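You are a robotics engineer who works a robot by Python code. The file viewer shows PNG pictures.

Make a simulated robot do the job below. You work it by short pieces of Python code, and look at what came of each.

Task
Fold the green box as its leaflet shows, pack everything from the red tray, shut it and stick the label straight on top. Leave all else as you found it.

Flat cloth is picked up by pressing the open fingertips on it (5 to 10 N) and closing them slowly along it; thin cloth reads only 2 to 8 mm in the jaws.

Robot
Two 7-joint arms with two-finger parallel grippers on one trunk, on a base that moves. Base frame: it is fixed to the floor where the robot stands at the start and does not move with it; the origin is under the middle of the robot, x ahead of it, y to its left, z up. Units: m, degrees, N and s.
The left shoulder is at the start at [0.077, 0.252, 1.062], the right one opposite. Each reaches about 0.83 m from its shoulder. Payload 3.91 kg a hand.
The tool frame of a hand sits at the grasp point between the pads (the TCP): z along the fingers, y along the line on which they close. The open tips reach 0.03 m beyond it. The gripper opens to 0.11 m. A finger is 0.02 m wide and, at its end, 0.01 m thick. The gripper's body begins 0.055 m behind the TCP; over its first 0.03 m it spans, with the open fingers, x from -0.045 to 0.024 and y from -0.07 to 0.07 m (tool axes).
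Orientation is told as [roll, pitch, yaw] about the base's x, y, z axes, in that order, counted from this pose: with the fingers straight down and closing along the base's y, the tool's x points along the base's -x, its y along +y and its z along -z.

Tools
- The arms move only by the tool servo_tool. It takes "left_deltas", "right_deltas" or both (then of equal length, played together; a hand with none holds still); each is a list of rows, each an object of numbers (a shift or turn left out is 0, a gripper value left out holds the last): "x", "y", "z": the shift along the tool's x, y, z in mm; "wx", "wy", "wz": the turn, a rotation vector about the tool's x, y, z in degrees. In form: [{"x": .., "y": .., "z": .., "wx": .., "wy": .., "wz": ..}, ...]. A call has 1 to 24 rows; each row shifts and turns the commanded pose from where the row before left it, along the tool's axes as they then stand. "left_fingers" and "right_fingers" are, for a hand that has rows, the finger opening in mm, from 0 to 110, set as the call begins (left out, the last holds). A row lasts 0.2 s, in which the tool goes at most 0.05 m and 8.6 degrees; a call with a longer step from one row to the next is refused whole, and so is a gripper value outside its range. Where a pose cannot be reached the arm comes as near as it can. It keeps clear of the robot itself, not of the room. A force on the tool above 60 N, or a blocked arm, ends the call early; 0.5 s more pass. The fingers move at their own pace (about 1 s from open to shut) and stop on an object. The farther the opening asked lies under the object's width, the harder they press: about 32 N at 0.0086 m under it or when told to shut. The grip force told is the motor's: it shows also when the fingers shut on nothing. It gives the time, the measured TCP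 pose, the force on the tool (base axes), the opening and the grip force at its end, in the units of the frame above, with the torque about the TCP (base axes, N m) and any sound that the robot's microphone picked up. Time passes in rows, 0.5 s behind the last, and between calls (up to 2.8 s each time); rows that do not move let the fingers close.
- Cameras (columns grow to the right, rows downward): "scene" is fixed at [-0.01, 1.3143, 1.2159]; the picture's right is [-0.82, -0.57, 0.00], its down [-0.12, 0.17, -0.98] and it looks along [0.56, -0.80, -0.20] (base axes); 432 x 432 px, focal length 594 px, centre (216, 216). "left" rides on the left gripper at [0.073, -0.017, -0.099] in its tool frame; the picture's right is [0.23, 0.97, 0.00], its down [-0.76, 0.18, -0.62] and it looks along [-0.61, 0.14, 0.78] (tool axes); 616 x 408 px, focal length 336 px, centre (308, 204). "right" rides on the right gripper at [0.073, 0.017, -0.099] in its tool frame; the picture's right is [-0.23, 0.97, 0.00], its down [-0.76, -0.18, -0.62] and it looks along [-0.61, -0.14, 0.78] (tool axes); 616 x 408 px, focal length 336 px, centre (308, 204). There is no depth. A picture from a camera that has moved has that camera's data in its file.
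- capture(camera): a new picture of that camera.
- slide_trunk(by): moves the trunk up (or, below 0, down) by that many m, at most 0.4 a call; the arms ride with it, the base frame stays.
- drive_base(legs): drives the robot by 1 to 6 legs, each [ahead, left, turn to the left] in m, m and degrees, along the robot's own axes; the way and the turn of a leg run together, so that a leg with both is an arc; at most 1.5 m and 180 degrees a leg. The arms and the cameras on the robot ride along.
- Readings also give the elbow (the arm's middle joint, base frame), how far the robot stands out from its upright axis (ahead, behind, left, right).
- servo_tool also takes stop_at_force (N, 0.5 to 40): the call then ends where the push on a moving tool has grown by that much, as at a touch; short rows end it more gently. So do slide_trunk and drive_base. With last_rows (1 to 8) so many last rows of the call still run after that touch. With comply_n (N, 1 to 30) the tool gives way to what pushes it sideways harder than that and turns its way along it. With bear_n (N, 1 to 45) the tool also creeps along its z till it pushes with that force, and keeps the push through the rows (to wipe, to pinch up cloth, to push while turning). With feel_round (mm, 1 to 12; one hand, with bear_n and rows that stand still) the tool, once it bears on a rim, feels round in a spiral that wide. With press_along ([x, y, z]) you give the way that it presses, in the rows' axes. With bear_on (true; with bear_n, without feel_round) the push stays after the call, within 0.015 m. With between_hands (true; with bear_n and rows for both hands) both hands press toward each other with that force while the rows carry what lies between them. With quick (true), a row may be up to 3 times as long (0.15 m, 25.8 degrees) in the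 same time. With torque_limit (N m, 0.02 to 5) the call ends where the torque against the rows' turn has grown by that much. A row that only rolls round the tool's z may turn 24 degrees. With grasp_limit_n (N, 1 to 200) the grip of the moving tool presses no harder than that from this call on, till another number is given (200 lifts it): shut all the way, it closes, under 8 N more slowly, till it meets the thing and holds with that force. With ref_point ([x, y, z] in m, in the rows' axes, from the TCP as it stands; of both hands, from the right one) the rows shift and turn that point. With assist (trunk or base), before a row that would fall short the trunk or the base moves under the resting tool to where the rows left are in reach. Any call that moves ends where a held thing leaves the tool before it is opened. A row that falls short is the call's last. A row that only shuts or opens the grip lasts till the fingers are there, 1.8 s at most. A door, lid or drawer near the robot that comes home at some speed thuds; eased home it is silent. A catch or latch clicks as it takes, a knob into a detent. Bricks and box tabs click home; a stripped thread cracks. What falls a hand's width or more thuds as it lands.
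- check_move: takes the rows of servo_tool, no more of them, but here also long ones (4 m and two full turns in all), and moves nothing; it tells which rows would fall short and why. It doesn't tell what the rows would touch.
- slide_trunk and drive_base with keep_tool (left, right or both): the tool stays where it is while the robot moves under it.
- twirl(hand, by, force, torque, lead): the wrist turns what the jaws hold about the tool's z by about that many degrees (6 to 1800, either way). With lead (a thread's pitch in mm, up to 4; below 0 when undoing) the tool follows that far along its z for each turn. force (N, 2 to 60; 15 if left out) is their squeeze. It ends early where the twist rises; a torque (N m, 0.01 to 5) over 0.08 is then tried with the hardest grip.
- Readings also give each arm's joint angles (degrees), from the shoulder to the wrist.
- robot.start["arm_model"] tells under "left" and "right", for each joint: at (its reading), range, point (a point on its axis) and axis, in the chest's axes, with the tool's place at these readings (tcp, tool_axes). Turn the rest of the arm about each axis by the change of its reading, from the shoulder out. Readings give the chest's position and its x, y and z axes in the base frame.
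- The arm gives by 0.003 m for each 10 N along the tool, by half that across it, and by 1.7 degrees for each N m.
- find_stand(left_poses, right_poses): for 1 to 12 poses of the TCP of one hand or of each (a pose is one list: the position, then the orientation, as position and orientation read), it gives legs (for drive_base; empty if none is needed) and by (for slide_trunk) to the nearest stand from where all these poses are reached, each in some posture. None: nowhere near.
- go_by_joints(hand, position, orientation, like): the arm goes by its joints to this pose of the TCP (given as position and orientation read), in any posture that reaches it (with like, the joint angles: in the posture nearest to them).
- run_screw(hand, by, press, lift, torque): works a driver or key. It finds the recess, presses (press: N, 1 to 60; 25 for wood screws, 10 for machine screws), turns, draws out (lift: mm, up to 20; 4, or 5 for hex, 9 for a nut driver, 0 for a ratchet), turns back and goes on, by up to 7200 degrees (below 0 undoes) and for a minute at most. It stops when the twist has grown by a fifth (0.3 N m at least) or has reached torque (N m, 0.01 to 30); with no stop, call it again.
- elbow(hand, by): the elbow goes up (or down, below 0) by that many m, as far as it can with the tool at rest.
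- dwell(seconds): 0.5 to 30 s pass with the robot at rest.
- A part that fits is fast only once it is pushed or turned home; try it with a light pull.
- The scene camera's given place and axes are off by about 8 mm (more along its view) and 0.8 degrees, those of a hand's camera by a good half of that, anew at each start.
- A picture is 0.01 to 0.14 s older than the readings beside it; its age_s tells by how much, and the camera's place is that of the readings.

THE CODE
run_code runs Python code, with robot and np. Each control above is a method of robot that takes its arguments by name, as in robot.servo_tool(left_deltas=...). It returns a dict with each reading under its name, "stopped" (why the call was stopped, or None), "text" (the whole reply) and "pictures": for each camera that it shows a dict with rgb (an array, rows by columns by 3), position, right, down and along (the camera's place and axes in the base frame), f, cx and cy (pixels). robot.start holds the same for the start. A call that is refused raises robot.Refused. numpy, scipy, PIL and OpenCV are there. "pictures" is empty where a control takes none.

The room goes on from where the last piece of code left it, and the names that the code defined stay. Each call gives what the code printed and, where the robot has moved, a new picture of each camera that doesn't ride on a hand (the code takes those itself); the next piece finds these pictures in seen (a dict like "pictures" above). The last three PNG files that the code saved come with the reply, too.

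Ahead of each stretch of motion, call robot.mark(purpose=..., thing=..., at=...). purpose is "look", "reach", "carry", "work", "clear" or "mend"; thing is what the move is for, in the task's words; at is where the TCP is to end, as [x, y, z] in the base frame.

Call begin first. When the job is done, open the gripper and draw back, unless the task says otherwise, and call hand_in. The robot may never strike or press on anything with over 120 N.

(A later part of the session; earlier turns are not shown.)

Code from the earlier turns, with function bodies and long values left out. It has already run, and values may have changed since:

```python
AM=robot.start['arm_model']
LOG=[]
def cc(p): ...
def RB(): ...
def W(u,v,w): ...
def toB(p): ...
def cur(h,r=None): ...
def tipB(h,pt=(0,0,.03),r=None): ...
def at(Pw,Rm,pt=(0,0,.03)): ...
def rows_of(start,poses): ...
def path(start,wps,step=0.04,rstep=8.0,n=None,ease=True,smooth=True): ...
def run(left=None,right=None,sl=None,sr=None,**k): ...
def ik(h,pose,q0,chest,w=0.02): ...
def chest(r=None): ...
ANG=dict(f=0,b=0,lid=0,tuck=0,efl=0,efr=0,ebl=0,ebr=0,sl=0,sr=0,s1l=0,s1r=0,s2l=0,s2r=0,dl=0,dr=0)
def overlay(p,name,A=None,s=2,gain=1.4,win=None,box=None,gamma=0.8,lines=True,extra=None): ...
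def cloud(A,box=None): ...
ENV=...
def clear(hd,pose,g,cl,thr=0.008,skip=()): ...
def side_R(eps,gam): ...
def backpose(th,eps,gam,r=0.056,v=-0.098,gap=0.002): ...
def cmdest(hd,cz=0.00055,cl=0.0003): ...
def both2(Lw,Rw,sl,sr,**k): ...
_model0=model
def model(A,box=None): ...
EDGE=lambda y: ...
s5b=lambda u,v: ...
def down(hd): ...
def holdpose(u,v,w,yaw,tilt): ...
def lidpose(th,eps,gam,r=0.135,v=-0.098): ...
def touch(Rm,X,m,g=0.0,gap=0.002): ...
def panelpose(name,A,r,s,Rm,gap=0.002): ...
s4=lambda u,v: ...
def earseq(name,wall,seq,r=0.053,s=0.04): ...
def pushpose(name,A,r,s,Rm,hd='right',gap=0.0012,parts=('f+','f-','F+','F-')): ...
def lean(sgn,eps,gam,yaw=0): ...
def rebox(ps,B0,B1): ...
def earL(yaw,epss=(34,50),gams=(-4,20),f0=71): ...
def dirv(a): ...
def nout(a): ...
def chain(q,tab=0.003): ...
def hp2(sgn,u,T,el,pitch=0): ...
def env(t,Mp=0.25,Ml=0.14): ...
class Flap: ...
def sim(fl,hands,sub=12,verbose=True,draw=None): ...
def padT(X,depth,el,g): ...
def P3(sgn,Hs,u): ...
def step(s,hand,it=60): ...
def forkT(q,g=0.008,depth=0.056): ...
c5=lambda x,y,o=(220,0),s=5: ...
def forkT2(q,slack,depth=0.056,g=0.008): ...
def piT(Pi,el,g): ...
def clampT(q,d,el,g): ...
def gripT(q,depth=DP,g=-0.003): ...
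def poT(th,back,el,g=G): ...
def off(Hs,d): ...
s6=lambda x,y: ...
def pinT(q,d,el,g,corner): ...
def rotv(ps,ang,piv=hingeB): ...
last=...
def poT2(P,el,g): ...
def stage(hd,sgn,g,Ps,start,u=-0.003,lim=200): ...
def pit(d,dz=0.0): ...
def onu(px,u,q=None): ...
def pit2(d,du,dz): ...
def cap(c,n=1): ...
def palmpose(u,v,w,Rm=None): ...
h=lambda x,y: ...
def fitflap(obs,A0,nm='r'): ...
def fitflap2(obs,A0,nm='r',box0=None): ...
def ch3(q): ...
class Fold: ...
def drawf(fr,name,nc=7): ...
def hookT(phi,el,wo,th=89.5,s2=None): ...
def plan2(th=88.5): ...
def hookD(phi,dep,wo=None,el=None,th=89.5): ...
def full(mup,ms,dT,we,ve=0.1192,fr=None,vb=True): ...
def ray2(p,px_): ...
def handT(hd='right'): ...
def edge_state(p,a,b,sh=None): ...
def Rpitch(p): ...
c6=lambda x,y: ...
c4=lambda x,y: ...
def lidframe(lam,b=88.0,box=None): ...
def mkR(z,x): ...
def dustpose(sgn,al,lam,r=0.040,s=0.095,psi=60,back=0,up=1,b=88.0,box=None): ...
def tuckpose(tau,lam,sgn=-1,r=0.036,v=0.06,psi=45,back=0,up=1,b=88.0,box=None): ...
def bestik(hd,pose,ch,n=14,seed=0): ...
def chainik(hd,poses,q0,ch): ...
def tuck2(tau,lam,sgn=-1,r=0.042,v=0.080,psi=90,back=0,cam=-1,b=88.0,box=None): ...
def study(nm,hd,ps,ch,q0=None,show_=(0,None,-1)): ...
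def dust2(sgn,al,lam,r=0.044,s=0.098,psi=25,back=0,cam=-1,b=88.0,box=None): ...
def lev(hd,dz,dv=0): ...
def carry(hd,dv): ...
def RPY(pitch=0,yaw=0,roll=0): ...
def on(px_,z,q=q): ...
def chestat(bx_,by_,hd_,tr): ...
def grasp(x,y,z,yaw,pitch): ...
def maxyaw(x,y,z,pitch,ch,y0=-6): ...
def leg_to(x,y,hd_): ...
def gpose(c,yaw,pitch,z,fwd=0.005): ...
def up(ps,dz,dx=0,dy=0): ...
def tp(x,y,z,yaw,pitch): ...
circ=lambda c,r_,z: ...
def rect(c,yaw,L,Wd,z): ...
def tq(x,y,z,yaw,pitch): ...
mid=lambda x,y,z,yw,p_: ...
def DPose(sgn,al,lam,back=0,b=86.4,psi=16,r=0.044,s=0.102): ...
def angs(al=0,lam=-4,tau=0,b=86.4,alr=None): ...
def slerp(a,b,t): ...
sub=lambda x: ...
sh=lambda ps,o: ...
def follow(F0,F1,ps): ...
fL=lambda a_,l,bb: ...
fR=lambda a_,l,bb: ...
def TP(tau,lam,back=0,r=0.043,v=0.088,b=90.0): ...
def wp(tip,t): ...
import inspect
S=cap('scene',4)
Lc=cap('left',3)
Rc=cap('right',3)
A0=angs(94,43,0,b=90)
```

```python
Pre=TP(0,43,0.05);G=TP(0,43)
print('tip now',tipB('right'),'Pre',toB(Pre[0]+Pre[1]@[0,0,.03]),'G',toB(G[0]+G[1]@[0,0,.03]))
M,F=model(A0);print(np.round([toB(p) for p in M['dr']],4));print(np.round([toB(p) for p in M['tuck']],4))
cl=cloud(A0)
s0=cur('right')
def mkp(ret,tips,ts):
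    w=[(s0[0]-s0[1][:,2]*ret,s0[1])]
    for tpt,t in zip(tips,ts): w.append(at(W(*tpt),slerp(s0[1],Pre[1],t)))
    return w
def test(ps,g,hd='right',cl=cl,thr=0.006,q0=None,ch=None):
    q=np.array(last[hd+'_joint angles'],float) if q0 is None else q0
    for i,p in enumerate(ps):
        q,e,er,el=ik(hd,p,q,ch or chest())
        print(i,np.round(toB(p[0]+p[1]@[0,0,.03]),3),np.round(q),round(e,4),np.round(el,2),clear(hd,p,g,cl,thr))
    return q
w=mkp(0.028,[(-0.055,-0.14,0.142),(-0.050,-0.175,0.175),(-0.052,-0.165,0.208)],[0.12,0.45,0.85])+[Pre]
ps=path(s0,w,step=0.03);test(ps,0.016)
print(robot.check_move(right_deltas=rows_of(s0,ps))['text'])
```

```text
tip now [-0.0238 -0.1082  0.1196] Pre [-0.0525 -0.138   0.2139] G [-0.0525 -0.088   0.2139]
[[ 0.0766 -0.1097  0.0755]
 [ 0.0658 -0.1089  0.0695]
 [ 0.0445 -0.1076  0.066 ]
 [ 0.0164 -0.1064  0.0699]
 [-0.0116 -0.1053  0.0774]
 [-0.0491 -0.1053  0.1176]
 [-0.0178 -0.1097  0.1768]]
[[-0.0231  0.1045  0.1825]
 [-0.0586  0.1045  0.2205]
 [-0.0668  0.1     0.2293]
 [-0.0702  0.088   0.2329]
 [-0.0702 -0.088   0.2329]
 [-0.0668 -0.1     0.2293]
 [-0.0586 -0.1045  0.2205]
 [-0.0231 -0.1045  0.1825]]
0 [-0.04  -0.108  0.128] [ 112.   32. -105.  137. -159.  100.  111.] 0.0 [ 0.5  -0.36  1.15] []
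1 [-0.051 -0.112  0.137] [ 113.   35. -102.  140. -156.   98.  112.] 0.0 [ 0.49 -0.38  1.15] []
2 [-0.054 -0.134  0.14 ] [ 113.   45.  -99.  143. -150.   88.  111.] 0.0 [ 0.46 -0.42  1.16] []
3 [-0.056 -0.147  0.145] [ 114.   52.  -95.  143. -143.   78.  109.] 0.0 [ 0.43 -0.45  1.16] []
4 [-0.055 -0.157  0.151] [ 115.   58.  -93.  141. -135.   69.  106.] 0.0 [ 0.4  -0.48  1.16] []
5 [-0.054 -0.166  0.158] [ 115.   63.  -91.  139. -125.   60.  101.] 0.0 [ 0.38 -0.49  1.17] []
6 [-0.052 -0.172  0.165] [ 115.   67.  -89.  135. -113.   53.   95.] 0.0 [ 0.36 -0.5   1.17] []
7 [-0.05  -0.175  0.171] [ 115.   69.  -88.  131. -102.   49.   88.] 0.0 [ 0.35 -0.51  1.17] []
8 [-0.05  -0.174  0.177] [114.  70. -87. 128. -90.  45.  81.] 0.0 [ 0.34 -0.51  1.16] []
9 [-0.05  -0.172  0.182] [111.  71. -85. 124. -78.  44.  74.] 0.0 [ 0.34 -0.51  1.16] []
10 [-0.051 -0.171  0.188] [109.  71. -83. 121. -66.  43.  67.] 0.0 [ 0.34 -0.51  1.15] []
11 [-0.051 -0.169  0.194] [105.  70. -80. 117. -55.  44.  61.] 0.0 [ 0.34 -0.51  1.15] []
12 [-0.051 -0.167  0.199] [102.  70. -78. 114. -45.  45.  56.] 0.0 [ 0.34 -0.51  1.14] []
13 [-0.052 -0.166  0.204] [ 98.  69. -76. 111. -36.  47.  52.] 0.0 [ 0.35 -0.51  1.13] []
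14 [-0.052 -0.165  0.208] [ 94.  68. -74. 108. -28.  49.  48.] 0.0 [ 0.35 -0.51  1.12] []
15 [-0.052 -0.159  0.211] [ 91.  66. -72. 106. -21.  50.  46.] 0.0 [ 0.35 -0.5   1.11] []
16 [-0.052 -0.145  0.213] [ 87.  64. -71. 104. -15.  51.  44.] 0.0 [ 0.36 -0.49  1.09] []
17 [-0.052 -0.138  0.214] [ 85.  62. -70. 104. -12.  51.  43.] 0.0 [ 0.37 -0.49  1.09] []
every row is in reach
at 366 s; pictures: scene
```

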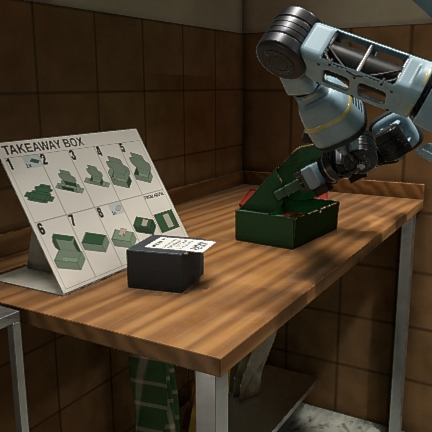

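```python
robot.mark(purpose='reach',thing='tuck flap of the green box',at=[float(x) for x in Pre[0]])
r=run(right=[s0]+ps,right_fingers=20)
S=cap('scene',3);Rc=cap('right',3);Lc=cap('left',3)
overlay(S,'S0.png',A0,s=3,win=(60,130,400,400));overlay(Rc,'R0.png',A0);overlay(Lc,'L0.png',A0)
```

```text
t 370.8 stopped None
  left [0.6186, 0.1448, 0.9846] [5.7, 58.9, -171.5] [-0.6, 0.2, 1.5] 0.0018 32.1 q [140.2, 15.6, -132.4, 132.9, -147.3, 83.0, 138.8] elb [0.5012, 0.366, 1.2902]
  right [0.622, -0.1258, 1.0628] [-89.5, -47.9, -179.4] [-0.9, -0.3, -0.2] 0.02 0.2 q [88.7, 62.0, -74.1, 102.7, -10.0, 51.2, 42.9] elb [0.3671, -0.491, 1.0921]
   ["right joints allow a turn about the tool's z of: [160.0, -260.0]", 'stops so far: 1, the hardest at 104 N']
   right err mm [ 4.3  0.  -0.8] deg [-0.3  0.9  0.6] tipB [-0.0485 -0.138   0.2129] F_B [-0.9 -0.3 -0.2]
at 371 s; pictures: scene, S0.png, R0.png, L0.png
```

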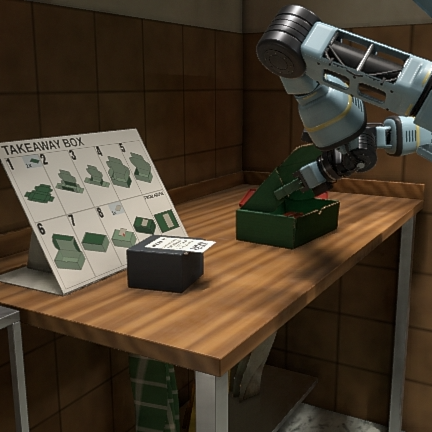

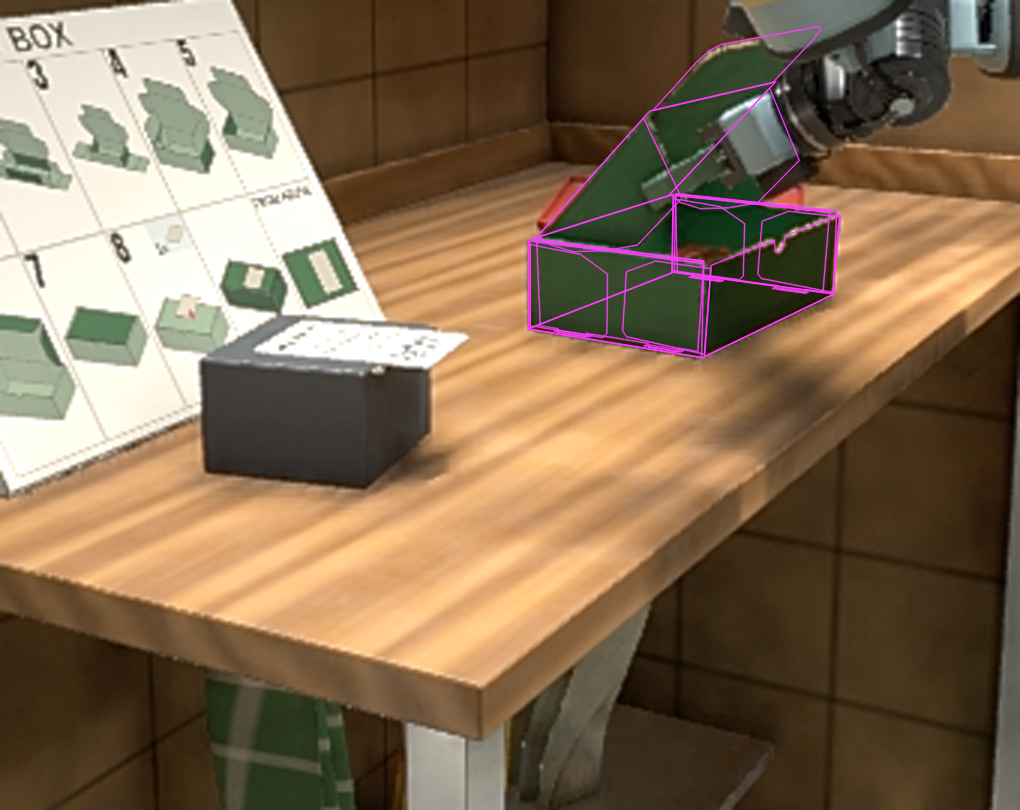

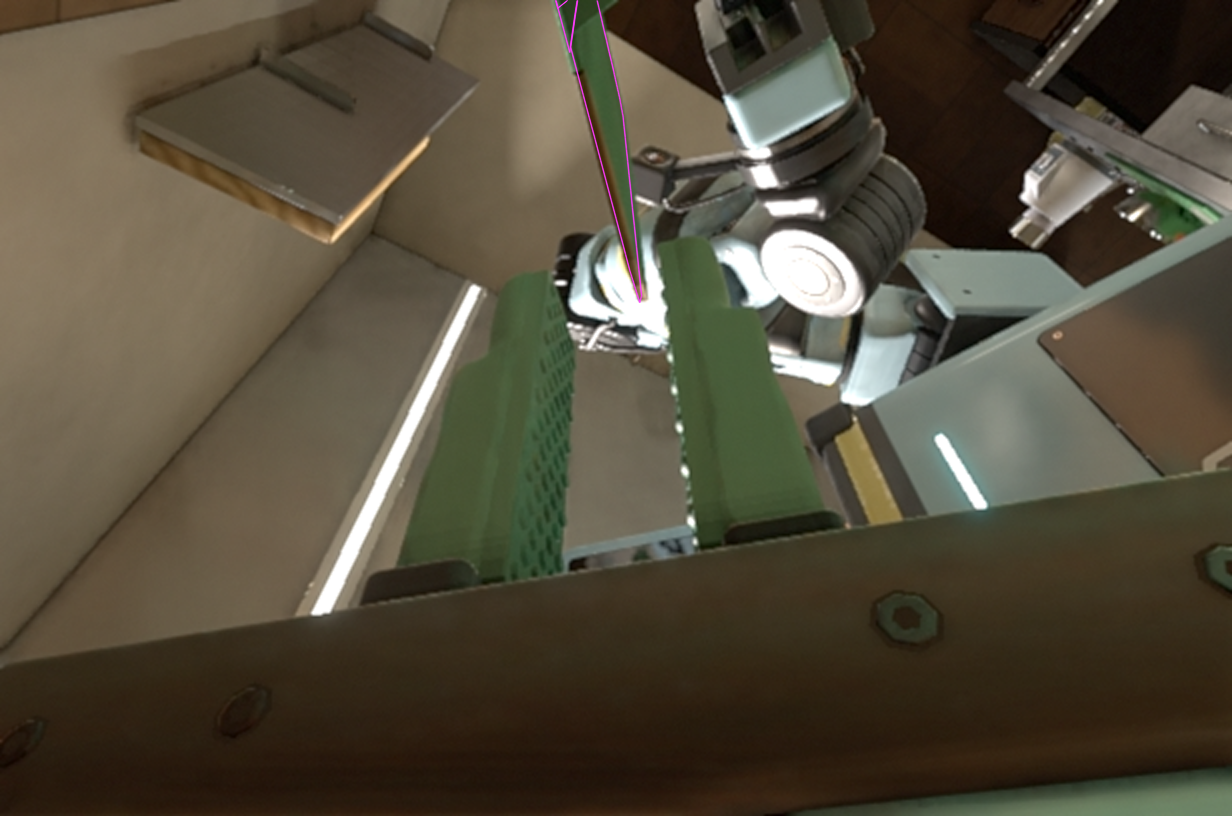

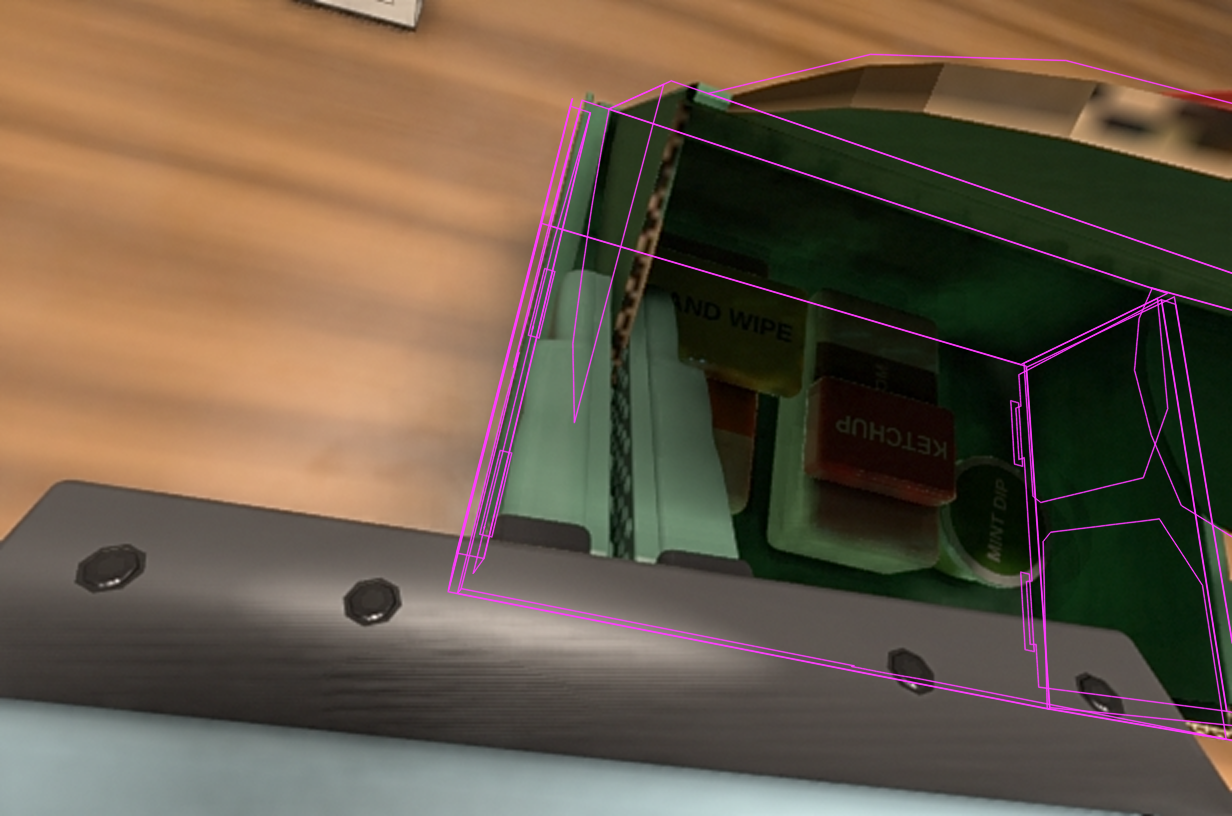

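```python
Lc=cap('left',6)
overlay(Lc,'L0.png',A0,s=5,win=(440,100,616,400),lines=False,gain=2.2,gamma=0.7)
overlay(Rc,'R0.png',A0,s=5,win=(230,0,400,200),lines=False)
```

```text
at 371 s; pictures: L0.png, R0.png
```

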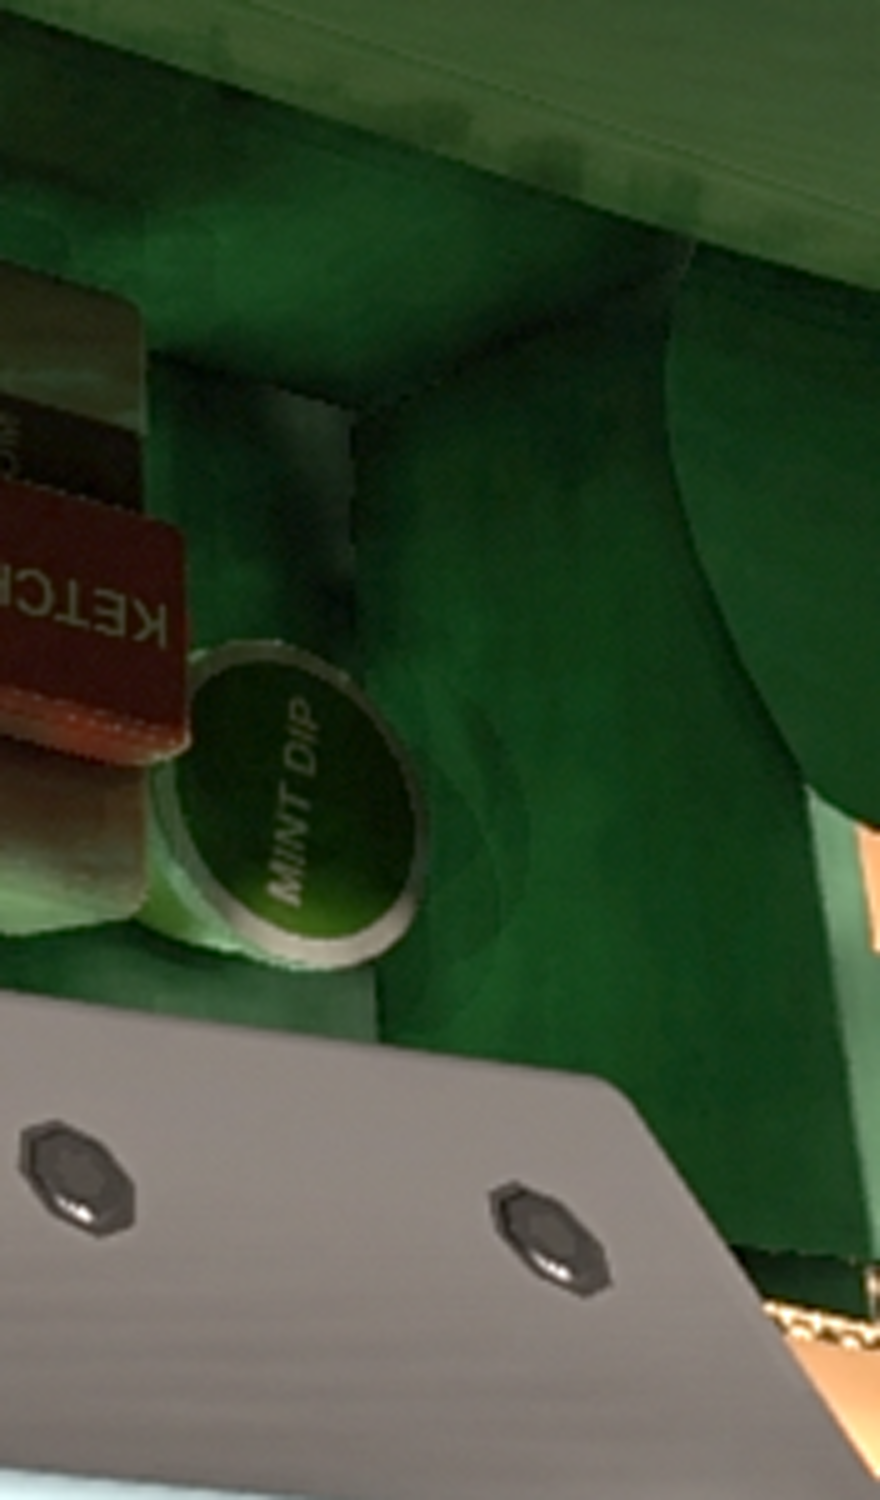

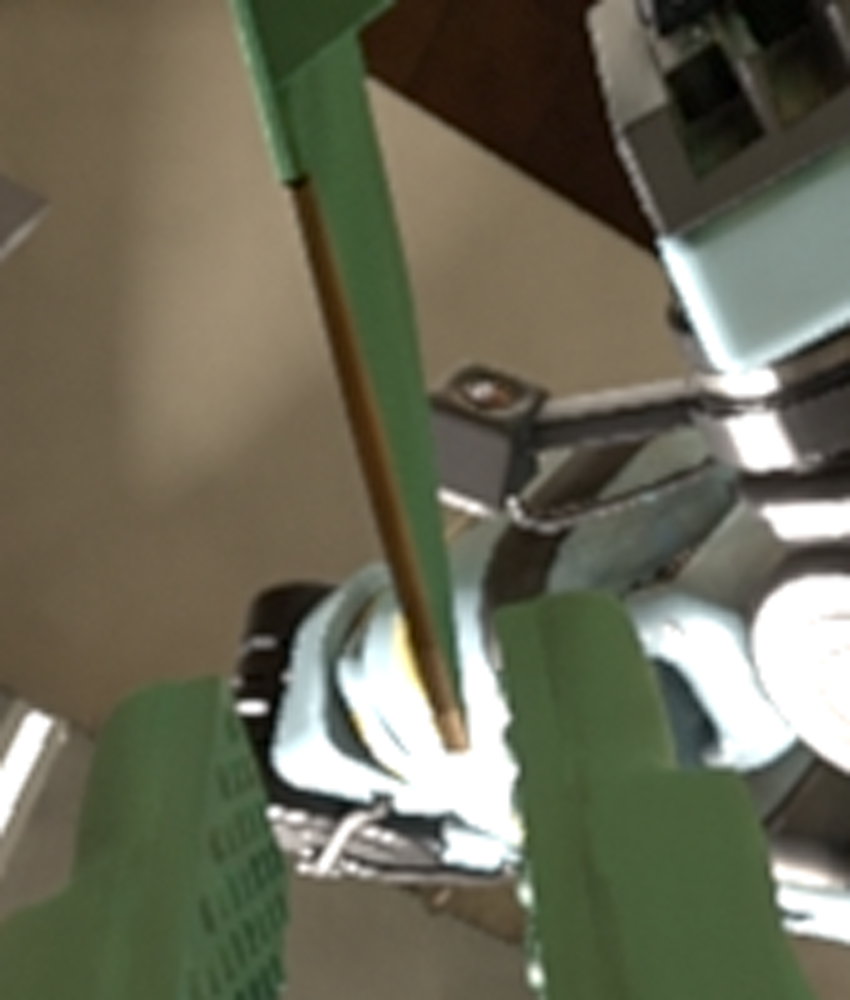

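```python
def onv(p,px,v):
    q=cc(p);d=np.array(q['along'])+np.array(q['right'])*(px[0]-q['cx'])/q['f']+np.array(q['down'])*(px[1]-q['cy'])/q['f']
    o=toB(q['position']);d=RB().T@d;return o+d*(v-o[1])/d[1]
pR,RR=cur('right')
for px,v in [((300,185),-0.1045),((418,640),-0.1045),((458,748),-0.092),((287,182),-0.111)]:
    P=onv(Rc,(230+px[0]/5-0.4,px[1]/5-0.4),v);d=P-[0.078,0,0.074]
    print(np.round(P,4),'s',round(np.hypot(d[0],d[2]),4),'lam',round(np.degrees(np.arctan2(-d[0],d[2])),2),'tool',np.round(RR.T@(W(*P)-pR),4))
```

```text
[-0.0269 -0.1045  0.186 ] s 0.1535 lam 43.13 tool [0.0345 0.0017 0.0634]
[-0.0557 -0.1045  0.2172] s 0.1959 lam 43.04 tool [-0.0079  0.0022  0.0635]
[-0.0695 -0.092   0.2316] s 0.2158 lam 43.1 tool [-0.0278  0.0025  0.0761]
[-0.0254 -0.111   0.185 ] s 0.1517 lam 42.97 tool [0.0363 0.0013 0.0569]
at 371 s; pictures: none, as the robot has not moved
```

```python
G=TP(0,43.05)
robot.mark(purpose='reach',thing='tuck flap of the green box',at=[float(x) for x in G[0]])
r=run(right=path(cur('right'),[G],n=3))
r=run(right=[cur('right')],right_fingers=0,grasp_limit_n=200)
Rc=cap('right',3);overlay(Rc,'R0.png',A0)
```

```text
t 371.9 stopped None
  left [0.6185, 0.1448, 0.9845] [5.6, 59.0, -171.5] [-0.3, -0.1, 1.3] 0.0018 31.9 q [140.2, 15.6, -132.4, 132.9, -147.4, 83.1, 138.8] elb [0.5012, 0.366, 1.2902]
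  right [0.6174, -0.0749, 1.0637] [-90.4, -47.0, -179.2] [0.2, 0.0, -1.1] 0.02 0.1 q [88.5, 57.2, -74.4, 106.3, -12.0, 42.7, 43.4] elb [0.3923, -0.4711, 1.0788]
   ["right joints allow a turn about the tool's z of: [170.0, -260.0]", 'stops so far: 1, the hardest at 104 N']
   right err mm [0.2 1.  0.2] deg [0.3 0.1 0.1] tipB [-0.0525 -0.087   0.2141] F_B [ 0.2 -0.  -1.1]
t 372.4 stopped None
  left [0.6186, 0.1447, 0.9845] [5.6, 59.0, -171.5] [-0.3, -0.7, 1.9] 0.0018 32.0 q [140.2, 15.6, -132.4, 132.9, -147.3, 83.1, 138.8] elb [0.5012, 0.366, 1.2902]
  right [0.6172, -0.075, 1.0637] [-90.4, -47.0, -179.4] [1.1, 0.4, 1.0] 0.0018 32.1 q [88.5, 57.2, -74.4, 106.3, -12.0, 42.7, 43.4] elb [0.3923, -0.4711, 1.0788]
   ["right joints allow a turn about the tool's z of: [170.0, -260.0]", 'stops so far: 1, the hardest at 104 N']
   right err mm [-0.2 -0.1  0. ] deg [-0.  -0.  -0.2] tipB [-0.0526 -0.0871  0.2141] F_B [1.1 0.4 1. ]
at 372 s; pictures: scene, R0.png
```

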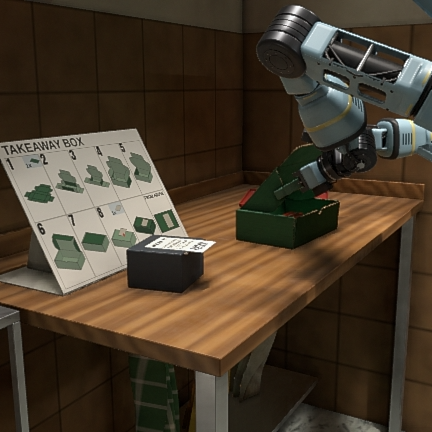

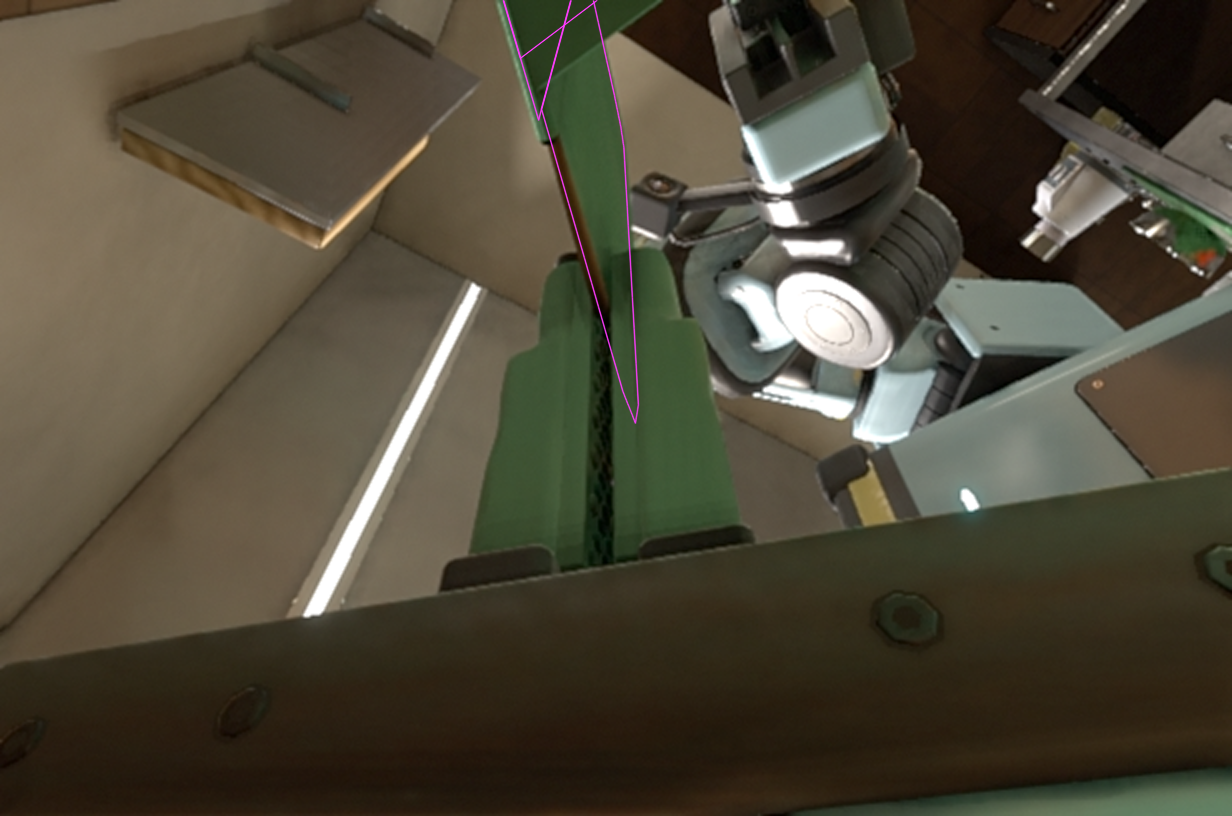

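```python
RG=cap('right',6)
overlay(RG,'R0.png',A0,s=7,win=(235,0,365,170),lines=False,gain=1.8)
Lc=cap('left',6);overlay(Lc,'L0.png',A0,s=6,win=(280,20,440,200),lines=False,gain=2.0,gamma=0.7)
RPre=[p for p in LOG if p['cam']=='right'][-3]
print(toB(RPre['position']),toB(RG['position']))
```

```text
[-0.0119 -0.2669  0.1475] [-0.0153 -0.2152  0.1471]
at 372 s; pictures: R0.png, L0.png
```

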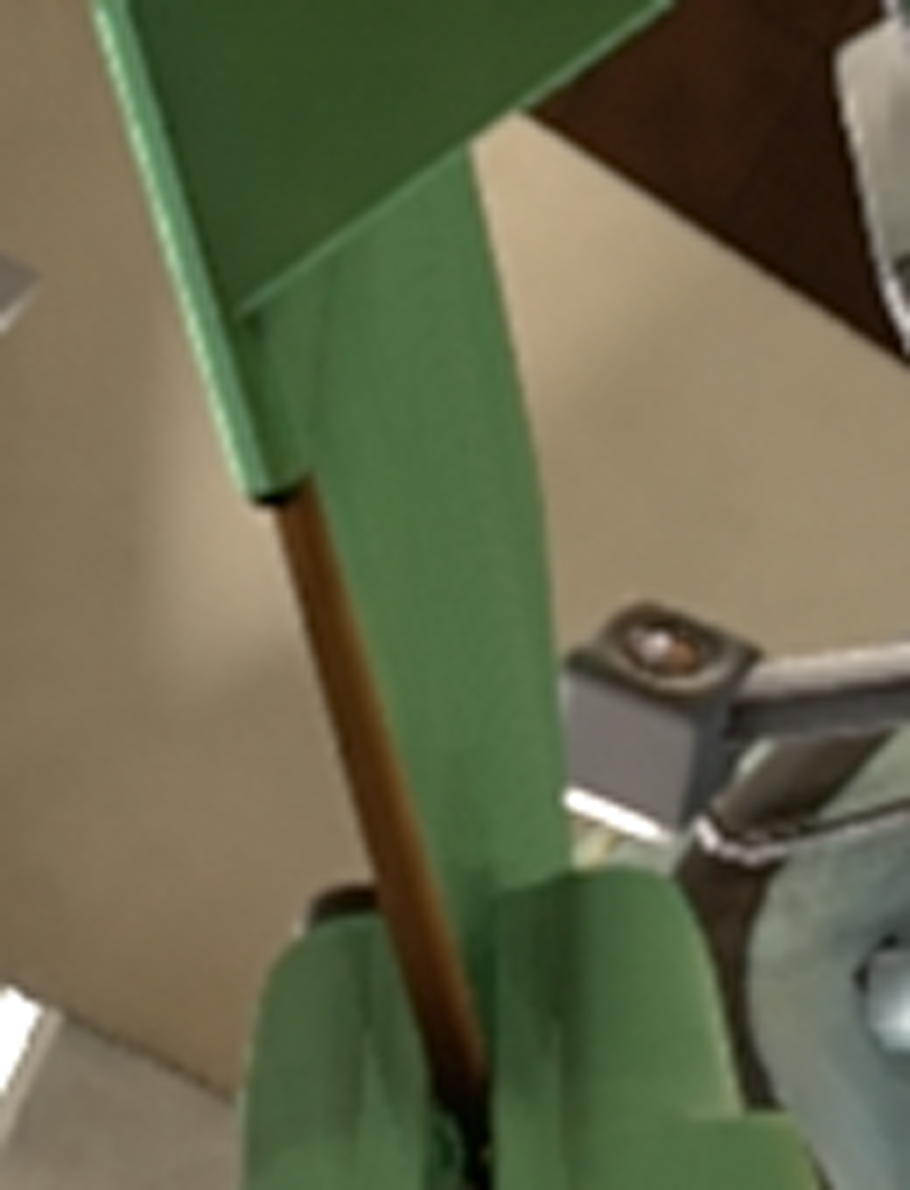

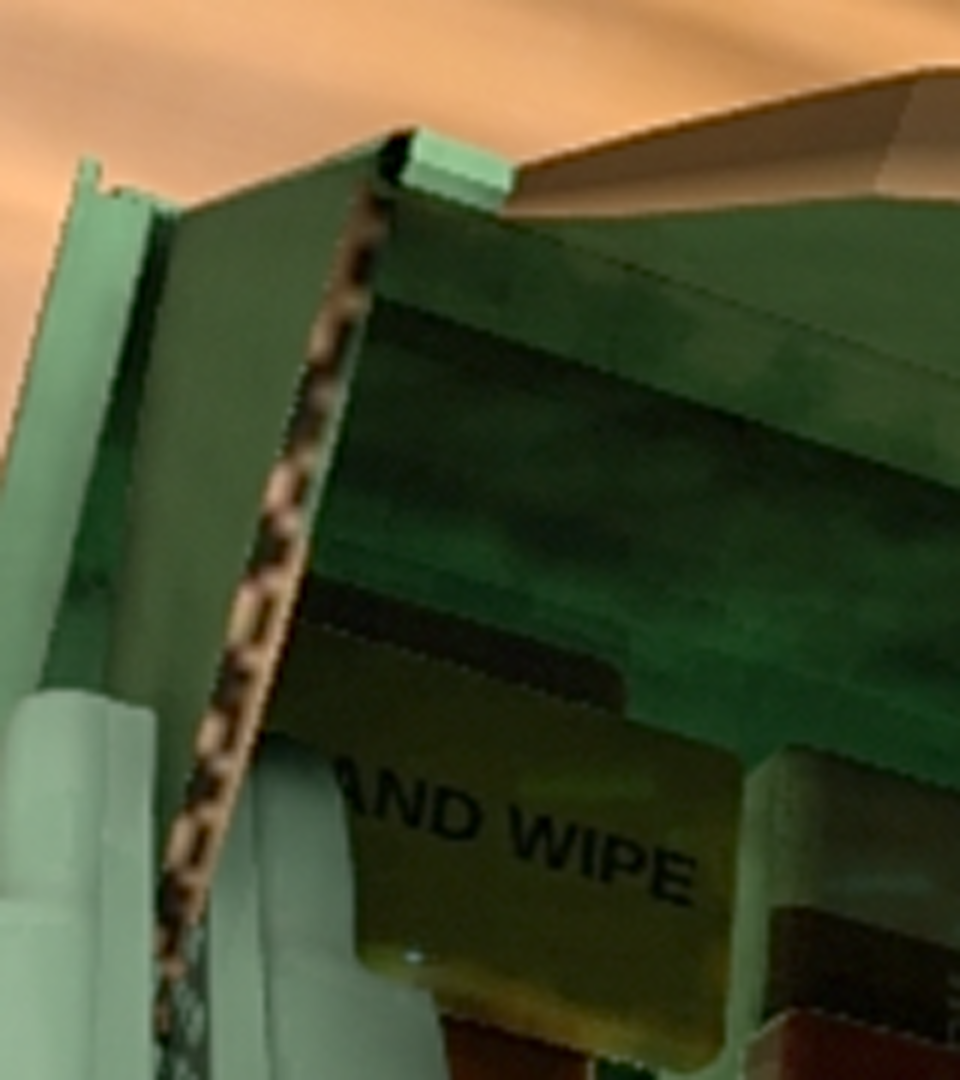

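```python
pR,RR=cur('right')
def z7(x,y): return (235+x/7-0.43,y/7-0.43)
def lidco(P,lam=43.05):
    d=P-[0.078,0,0.074];l=np.radians(lam);return np.round([-d[0]*np.sin(l)+d[2]*np.cos(l),-d[0]*np.cos(l)-d[2]*np.sin(l),P[1]],4)
for nm,px,v in [('lid corner',(258,497),-0.1105),('dust root',(240,315),-0.1105),('dust edge',(672,0),-0.1105),('tuck root',(297,490),-0.1045),('tuck at finger',(455,1095),-0.1045)]:
    P=onv(RG,z7(*px),v);print(nm,lidco(P),'tool',np.round(RR.T@(W(*P)-pR),4))
def z5(x,y): return (230+x/5-0.4,y/5-0.4)
```

```text
lid corner [ 0.1509 -0.0003 -0.1105] tool [ 0.0406 -0.0001  0.0065]
dust root [ 0.1444  0.001  -0.1105] tool [0.0471 0.0012 0.0065]
dust edge [ 0.1381  0.0187 -0.1105] tool [0.0534 0.0188 0.0064]
tuck root [ 0.1527  0.0004 -0.1045] tool [0.0388 0.0005 0.0125]
tuck at finger [ 0.1824 -0.0003 -0.1045] tool [ 0.0091 -0.0001  0.0126]
at 372 s; pictures: none, as the robot has not moved
```

```python
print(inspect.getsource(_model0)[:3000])
sL=cur('left');sR=cur('right')
print('left axes',np.round(RB().T@sL[1],2),tipB('left'))
def LQ(u,v,w,yaw=0,pitch=20): return tq(*W(u,v,w),yaw+0.4,pitch)
print(np.round(RB().T@LQ(0,0,0,0,59)[1],2))
wl=[(sL[0]-sL[1][:,2]*0.028,sL[1]),LQ(-0.052,0.14,0.143,-4,54),LQ(-0.045,0.16,0.17,-8,42),LQ(-0.03,0.15,0.205,-8,25)]
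pl=path(sL,wl,step=0.03);test(pl,0.018,'left')
print(robot.check_move(left_deltas=rows_of(sL,pl))['text'])
def TR(tau,lam,b=90.0):
    return follow(TP(0,43.05),TP(tau,lam,b=b),sR)
pr=[TR(t,43.05+7*t/98) for t in np.linspace(0,98,16)[1:]]
q=np.array(last['right_joint angles'],float)
for i,p in enumerate(pr):
    t=98*(i+1)/15;q,e,er,el=ik('right',p,q,chest());print(round(t),np.round(q),round(e,4),np.round(el,2),clear('right',p,0.002,cloud(angs(90,43.05+7*t/98,t,b=90)),0.004,skip=('tuck',)))
print(robot.check_move(right_deltas=rows_of(sR,pr))['text'])
```

```text
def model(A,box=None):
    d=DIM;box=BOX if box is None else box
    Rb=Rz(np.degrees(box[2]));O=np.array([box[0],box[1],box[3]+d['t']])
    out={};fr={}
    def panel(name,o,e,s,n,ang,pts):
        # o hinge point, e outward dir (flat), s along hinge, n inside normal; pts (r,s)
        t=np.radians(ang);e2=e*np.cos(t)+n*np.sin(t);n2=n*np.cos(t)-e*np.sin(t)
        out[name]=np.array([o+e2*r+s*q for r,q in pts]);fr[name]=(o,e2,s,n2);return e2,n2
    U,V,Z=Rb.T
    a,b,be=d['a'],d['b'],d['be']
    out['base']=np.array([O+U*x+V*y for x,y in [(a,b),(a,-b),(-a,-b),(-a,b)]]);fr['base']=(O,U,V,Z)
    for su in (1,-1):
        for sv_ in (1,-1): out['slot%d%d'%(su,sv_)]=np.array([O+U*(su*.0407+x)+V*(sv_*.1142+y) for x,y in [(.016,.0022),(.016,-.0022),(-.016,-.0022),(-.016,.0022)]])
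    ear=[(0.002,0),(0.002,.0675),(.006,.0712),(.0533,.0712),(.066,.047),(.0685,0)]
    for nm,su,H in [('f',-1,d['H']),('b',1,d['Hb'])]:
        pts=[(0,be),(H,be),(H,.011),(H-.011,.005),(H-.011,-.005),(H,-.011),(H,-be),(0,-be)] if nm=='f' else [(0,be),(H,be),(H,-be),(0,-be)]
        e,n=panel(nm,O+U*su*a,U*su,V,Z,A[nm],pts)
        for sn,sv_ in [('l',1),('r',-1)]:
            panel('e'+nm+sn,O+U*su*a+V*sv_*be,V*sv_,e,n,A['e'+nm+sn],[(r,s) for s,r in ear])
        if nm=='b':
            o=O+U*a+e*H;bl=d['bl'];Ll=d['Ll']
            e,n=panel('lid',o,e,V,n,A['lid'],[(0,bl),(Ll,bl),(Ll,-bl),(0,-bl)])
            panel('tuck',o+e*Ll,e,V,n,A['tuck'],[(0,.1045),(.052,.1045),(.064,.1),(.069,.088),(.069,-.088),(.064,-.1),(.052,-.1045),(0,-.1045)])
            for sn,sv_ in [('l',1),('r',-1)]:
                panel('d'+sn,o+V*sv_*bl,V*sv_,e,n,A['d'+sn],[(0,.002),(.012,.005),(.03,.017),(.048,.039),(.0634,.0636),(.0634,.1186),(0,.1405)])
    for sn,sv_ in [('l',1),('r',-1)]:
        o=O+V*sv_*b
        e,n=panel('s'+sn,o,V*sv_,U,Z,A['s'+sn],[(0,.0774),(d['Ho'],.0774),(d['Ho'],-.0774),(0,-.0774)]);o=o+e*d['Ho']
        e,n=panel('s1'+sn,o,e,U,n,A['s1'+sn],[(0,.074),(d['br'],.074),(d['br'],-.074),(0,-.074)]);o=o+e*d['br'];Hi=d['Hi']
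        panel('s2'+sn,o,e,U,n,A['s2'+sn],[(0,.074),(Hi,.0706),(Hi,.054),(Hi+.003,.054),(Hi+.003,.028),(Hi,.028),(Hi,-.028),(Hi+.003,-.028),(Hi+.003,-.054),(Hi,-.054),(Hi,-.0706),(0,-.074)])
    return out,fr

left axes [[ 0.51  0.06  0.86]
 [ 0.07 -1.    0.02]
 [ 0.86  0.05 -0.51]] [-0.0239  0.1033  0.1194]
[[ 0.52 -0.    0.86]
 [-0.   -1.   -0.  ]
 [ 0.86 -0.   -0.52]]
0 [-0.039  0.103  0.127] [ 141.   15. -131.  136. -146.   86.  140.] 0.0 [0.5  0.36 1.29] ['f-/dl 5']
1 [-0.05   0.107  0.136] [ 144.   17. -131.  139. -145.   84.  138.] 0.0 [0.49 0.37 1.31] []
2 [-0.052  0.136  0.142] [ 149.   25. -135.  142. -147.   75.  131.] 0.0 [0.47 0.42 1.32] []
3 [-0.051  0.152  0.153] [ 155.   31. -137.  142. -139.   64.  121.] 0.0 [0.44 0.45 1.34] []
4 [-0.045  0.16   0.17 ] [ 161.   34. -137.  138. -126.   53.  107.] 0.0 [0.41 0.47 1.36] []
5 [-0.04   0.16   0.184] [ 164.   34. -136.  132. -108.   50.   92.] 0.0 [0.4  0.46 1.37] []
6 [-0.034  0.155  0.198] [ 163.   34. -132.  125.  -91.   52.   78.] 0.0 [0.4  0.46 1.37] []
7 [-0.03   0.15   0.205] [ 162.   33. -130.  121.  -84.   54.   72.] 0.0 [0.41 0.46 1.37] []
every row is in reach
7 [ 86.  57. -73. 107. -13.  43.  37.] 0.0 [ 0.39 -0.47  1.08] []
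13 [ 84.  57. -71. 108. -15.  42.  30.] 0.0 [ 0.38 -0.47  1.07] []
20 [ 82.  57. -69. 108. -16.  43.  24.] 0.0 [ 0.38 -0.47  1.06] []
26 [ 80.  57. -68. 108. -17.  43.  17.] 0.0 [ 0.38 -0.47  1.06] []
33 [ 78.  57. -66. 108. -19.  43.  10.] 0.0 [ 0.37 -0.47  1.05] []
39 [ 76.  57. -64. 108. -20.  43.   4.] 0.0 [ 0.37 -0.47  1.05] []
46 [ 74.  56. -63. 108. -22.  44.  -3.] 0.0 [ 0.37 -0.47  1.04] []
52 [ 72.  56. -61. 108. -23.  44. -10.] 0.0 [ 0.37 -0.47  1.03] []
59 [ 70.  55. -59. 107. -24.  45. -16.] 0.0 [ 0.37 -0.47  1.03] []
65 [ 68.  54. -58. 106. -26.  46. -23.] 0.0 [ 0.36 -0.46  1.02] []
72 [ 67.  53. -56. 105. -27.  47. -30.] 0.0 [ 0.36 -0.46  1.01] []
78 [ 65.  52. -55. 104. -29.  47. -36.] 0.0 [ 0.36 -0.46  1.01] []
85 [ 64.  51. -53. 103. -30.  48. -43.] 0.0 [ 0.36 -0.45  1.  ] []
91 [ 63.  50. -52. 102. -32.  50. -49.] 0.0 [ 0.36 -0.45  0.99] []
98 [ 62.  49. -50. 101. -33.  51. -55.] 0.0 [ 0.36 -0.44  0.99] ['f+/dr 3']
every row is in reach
at 372 s; pictures: scene
```

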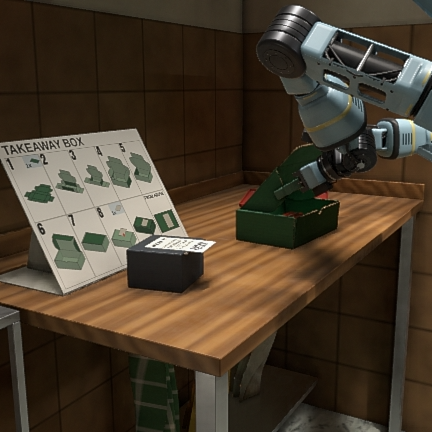

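```python
taus=[3,9,16,24,32,40,46,49]
pr=[sR]*5+[TR(t,43.05+7*t/98) for t in taus]
PL=[sL]+pl
for i,(a,t) in enumerate(zip(PL+[PL[-1]]*4,[0]*5+taus)):
    c=clear('left',a,0.018,cloud(angs(90,43.05+7*t/98,t,b=90)),0.008)
    if c: print(i,t,c)
robot.mark(purpose='work',thing='tuck flap of the green box',at=[float(x) for x in pr[-1][0]])
r=run(left=PL,right=pr,left_fingers=18)
cmdR=pr[-1];cmdL=PL[-1]
print(last['right_contact_torque'] if 'right_contact_torque' in last else [k for k in last if 'orque' in k])
A0=angs(90,46.5,49,b=90)
S=cap('scene',3);Rc=cap('right',3);Lc=cap('left',3)
overlay(S,'S0.png',A0,s=5,win=(200,130,380,270));overlay(Rc,'R0.png',A0);overlay(Lc,'L0.png',A0)
```

```text
0 0 ['f-/dl 1']
1 0 ['f-/dl 1']
t 375.8 stopped None
  left [0.6275, 0.1941, 1.0812] [0.4, 25.0, 172.7] [0.2, -1.7, 0.4] 0.0178 0.1 q [150.9, 38.7, -115.8, 120.2, -90.3, 66.0, 72.3] elb [0.4312, 0.4851, 1.3165]
  right [0.5949, -0.0737, 1.0218] [-90.0, 5.6, -179.1] [0.3, -1.5, 0.6] 0.0018 32.1 q [72.4, 56.0, -61.2, 108.1, -23.0, 44.1, -5.8] elb [0.3678, -0.4679, 1.0333]
   ["left joints allow a turn about the tool's z of: [240.0, -100.0]", "right joints allow a turn about the tool's z of: [230.0, -200.0]", 'stops so far: 1, the hardest at 104 N']
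   left err mm [ 2.1  0.1 -0.7] deg [-0.4  0.   0.1] tipB [-0.0279  0.15    0.2043] F_B [ 0.2 -1.7  0.4]
   right err mm [-2.3  1.5  0.2] deg [-0.2 -0.1  0.3] tipB [-0.0752 -0.0857  0.1721] F_B [ 0.3 -1.5  0.6]
['left_ft_torque', 'right_ft_torque']
at 376 s; pictures: scene, S0.png, R0.png, L0.png
```

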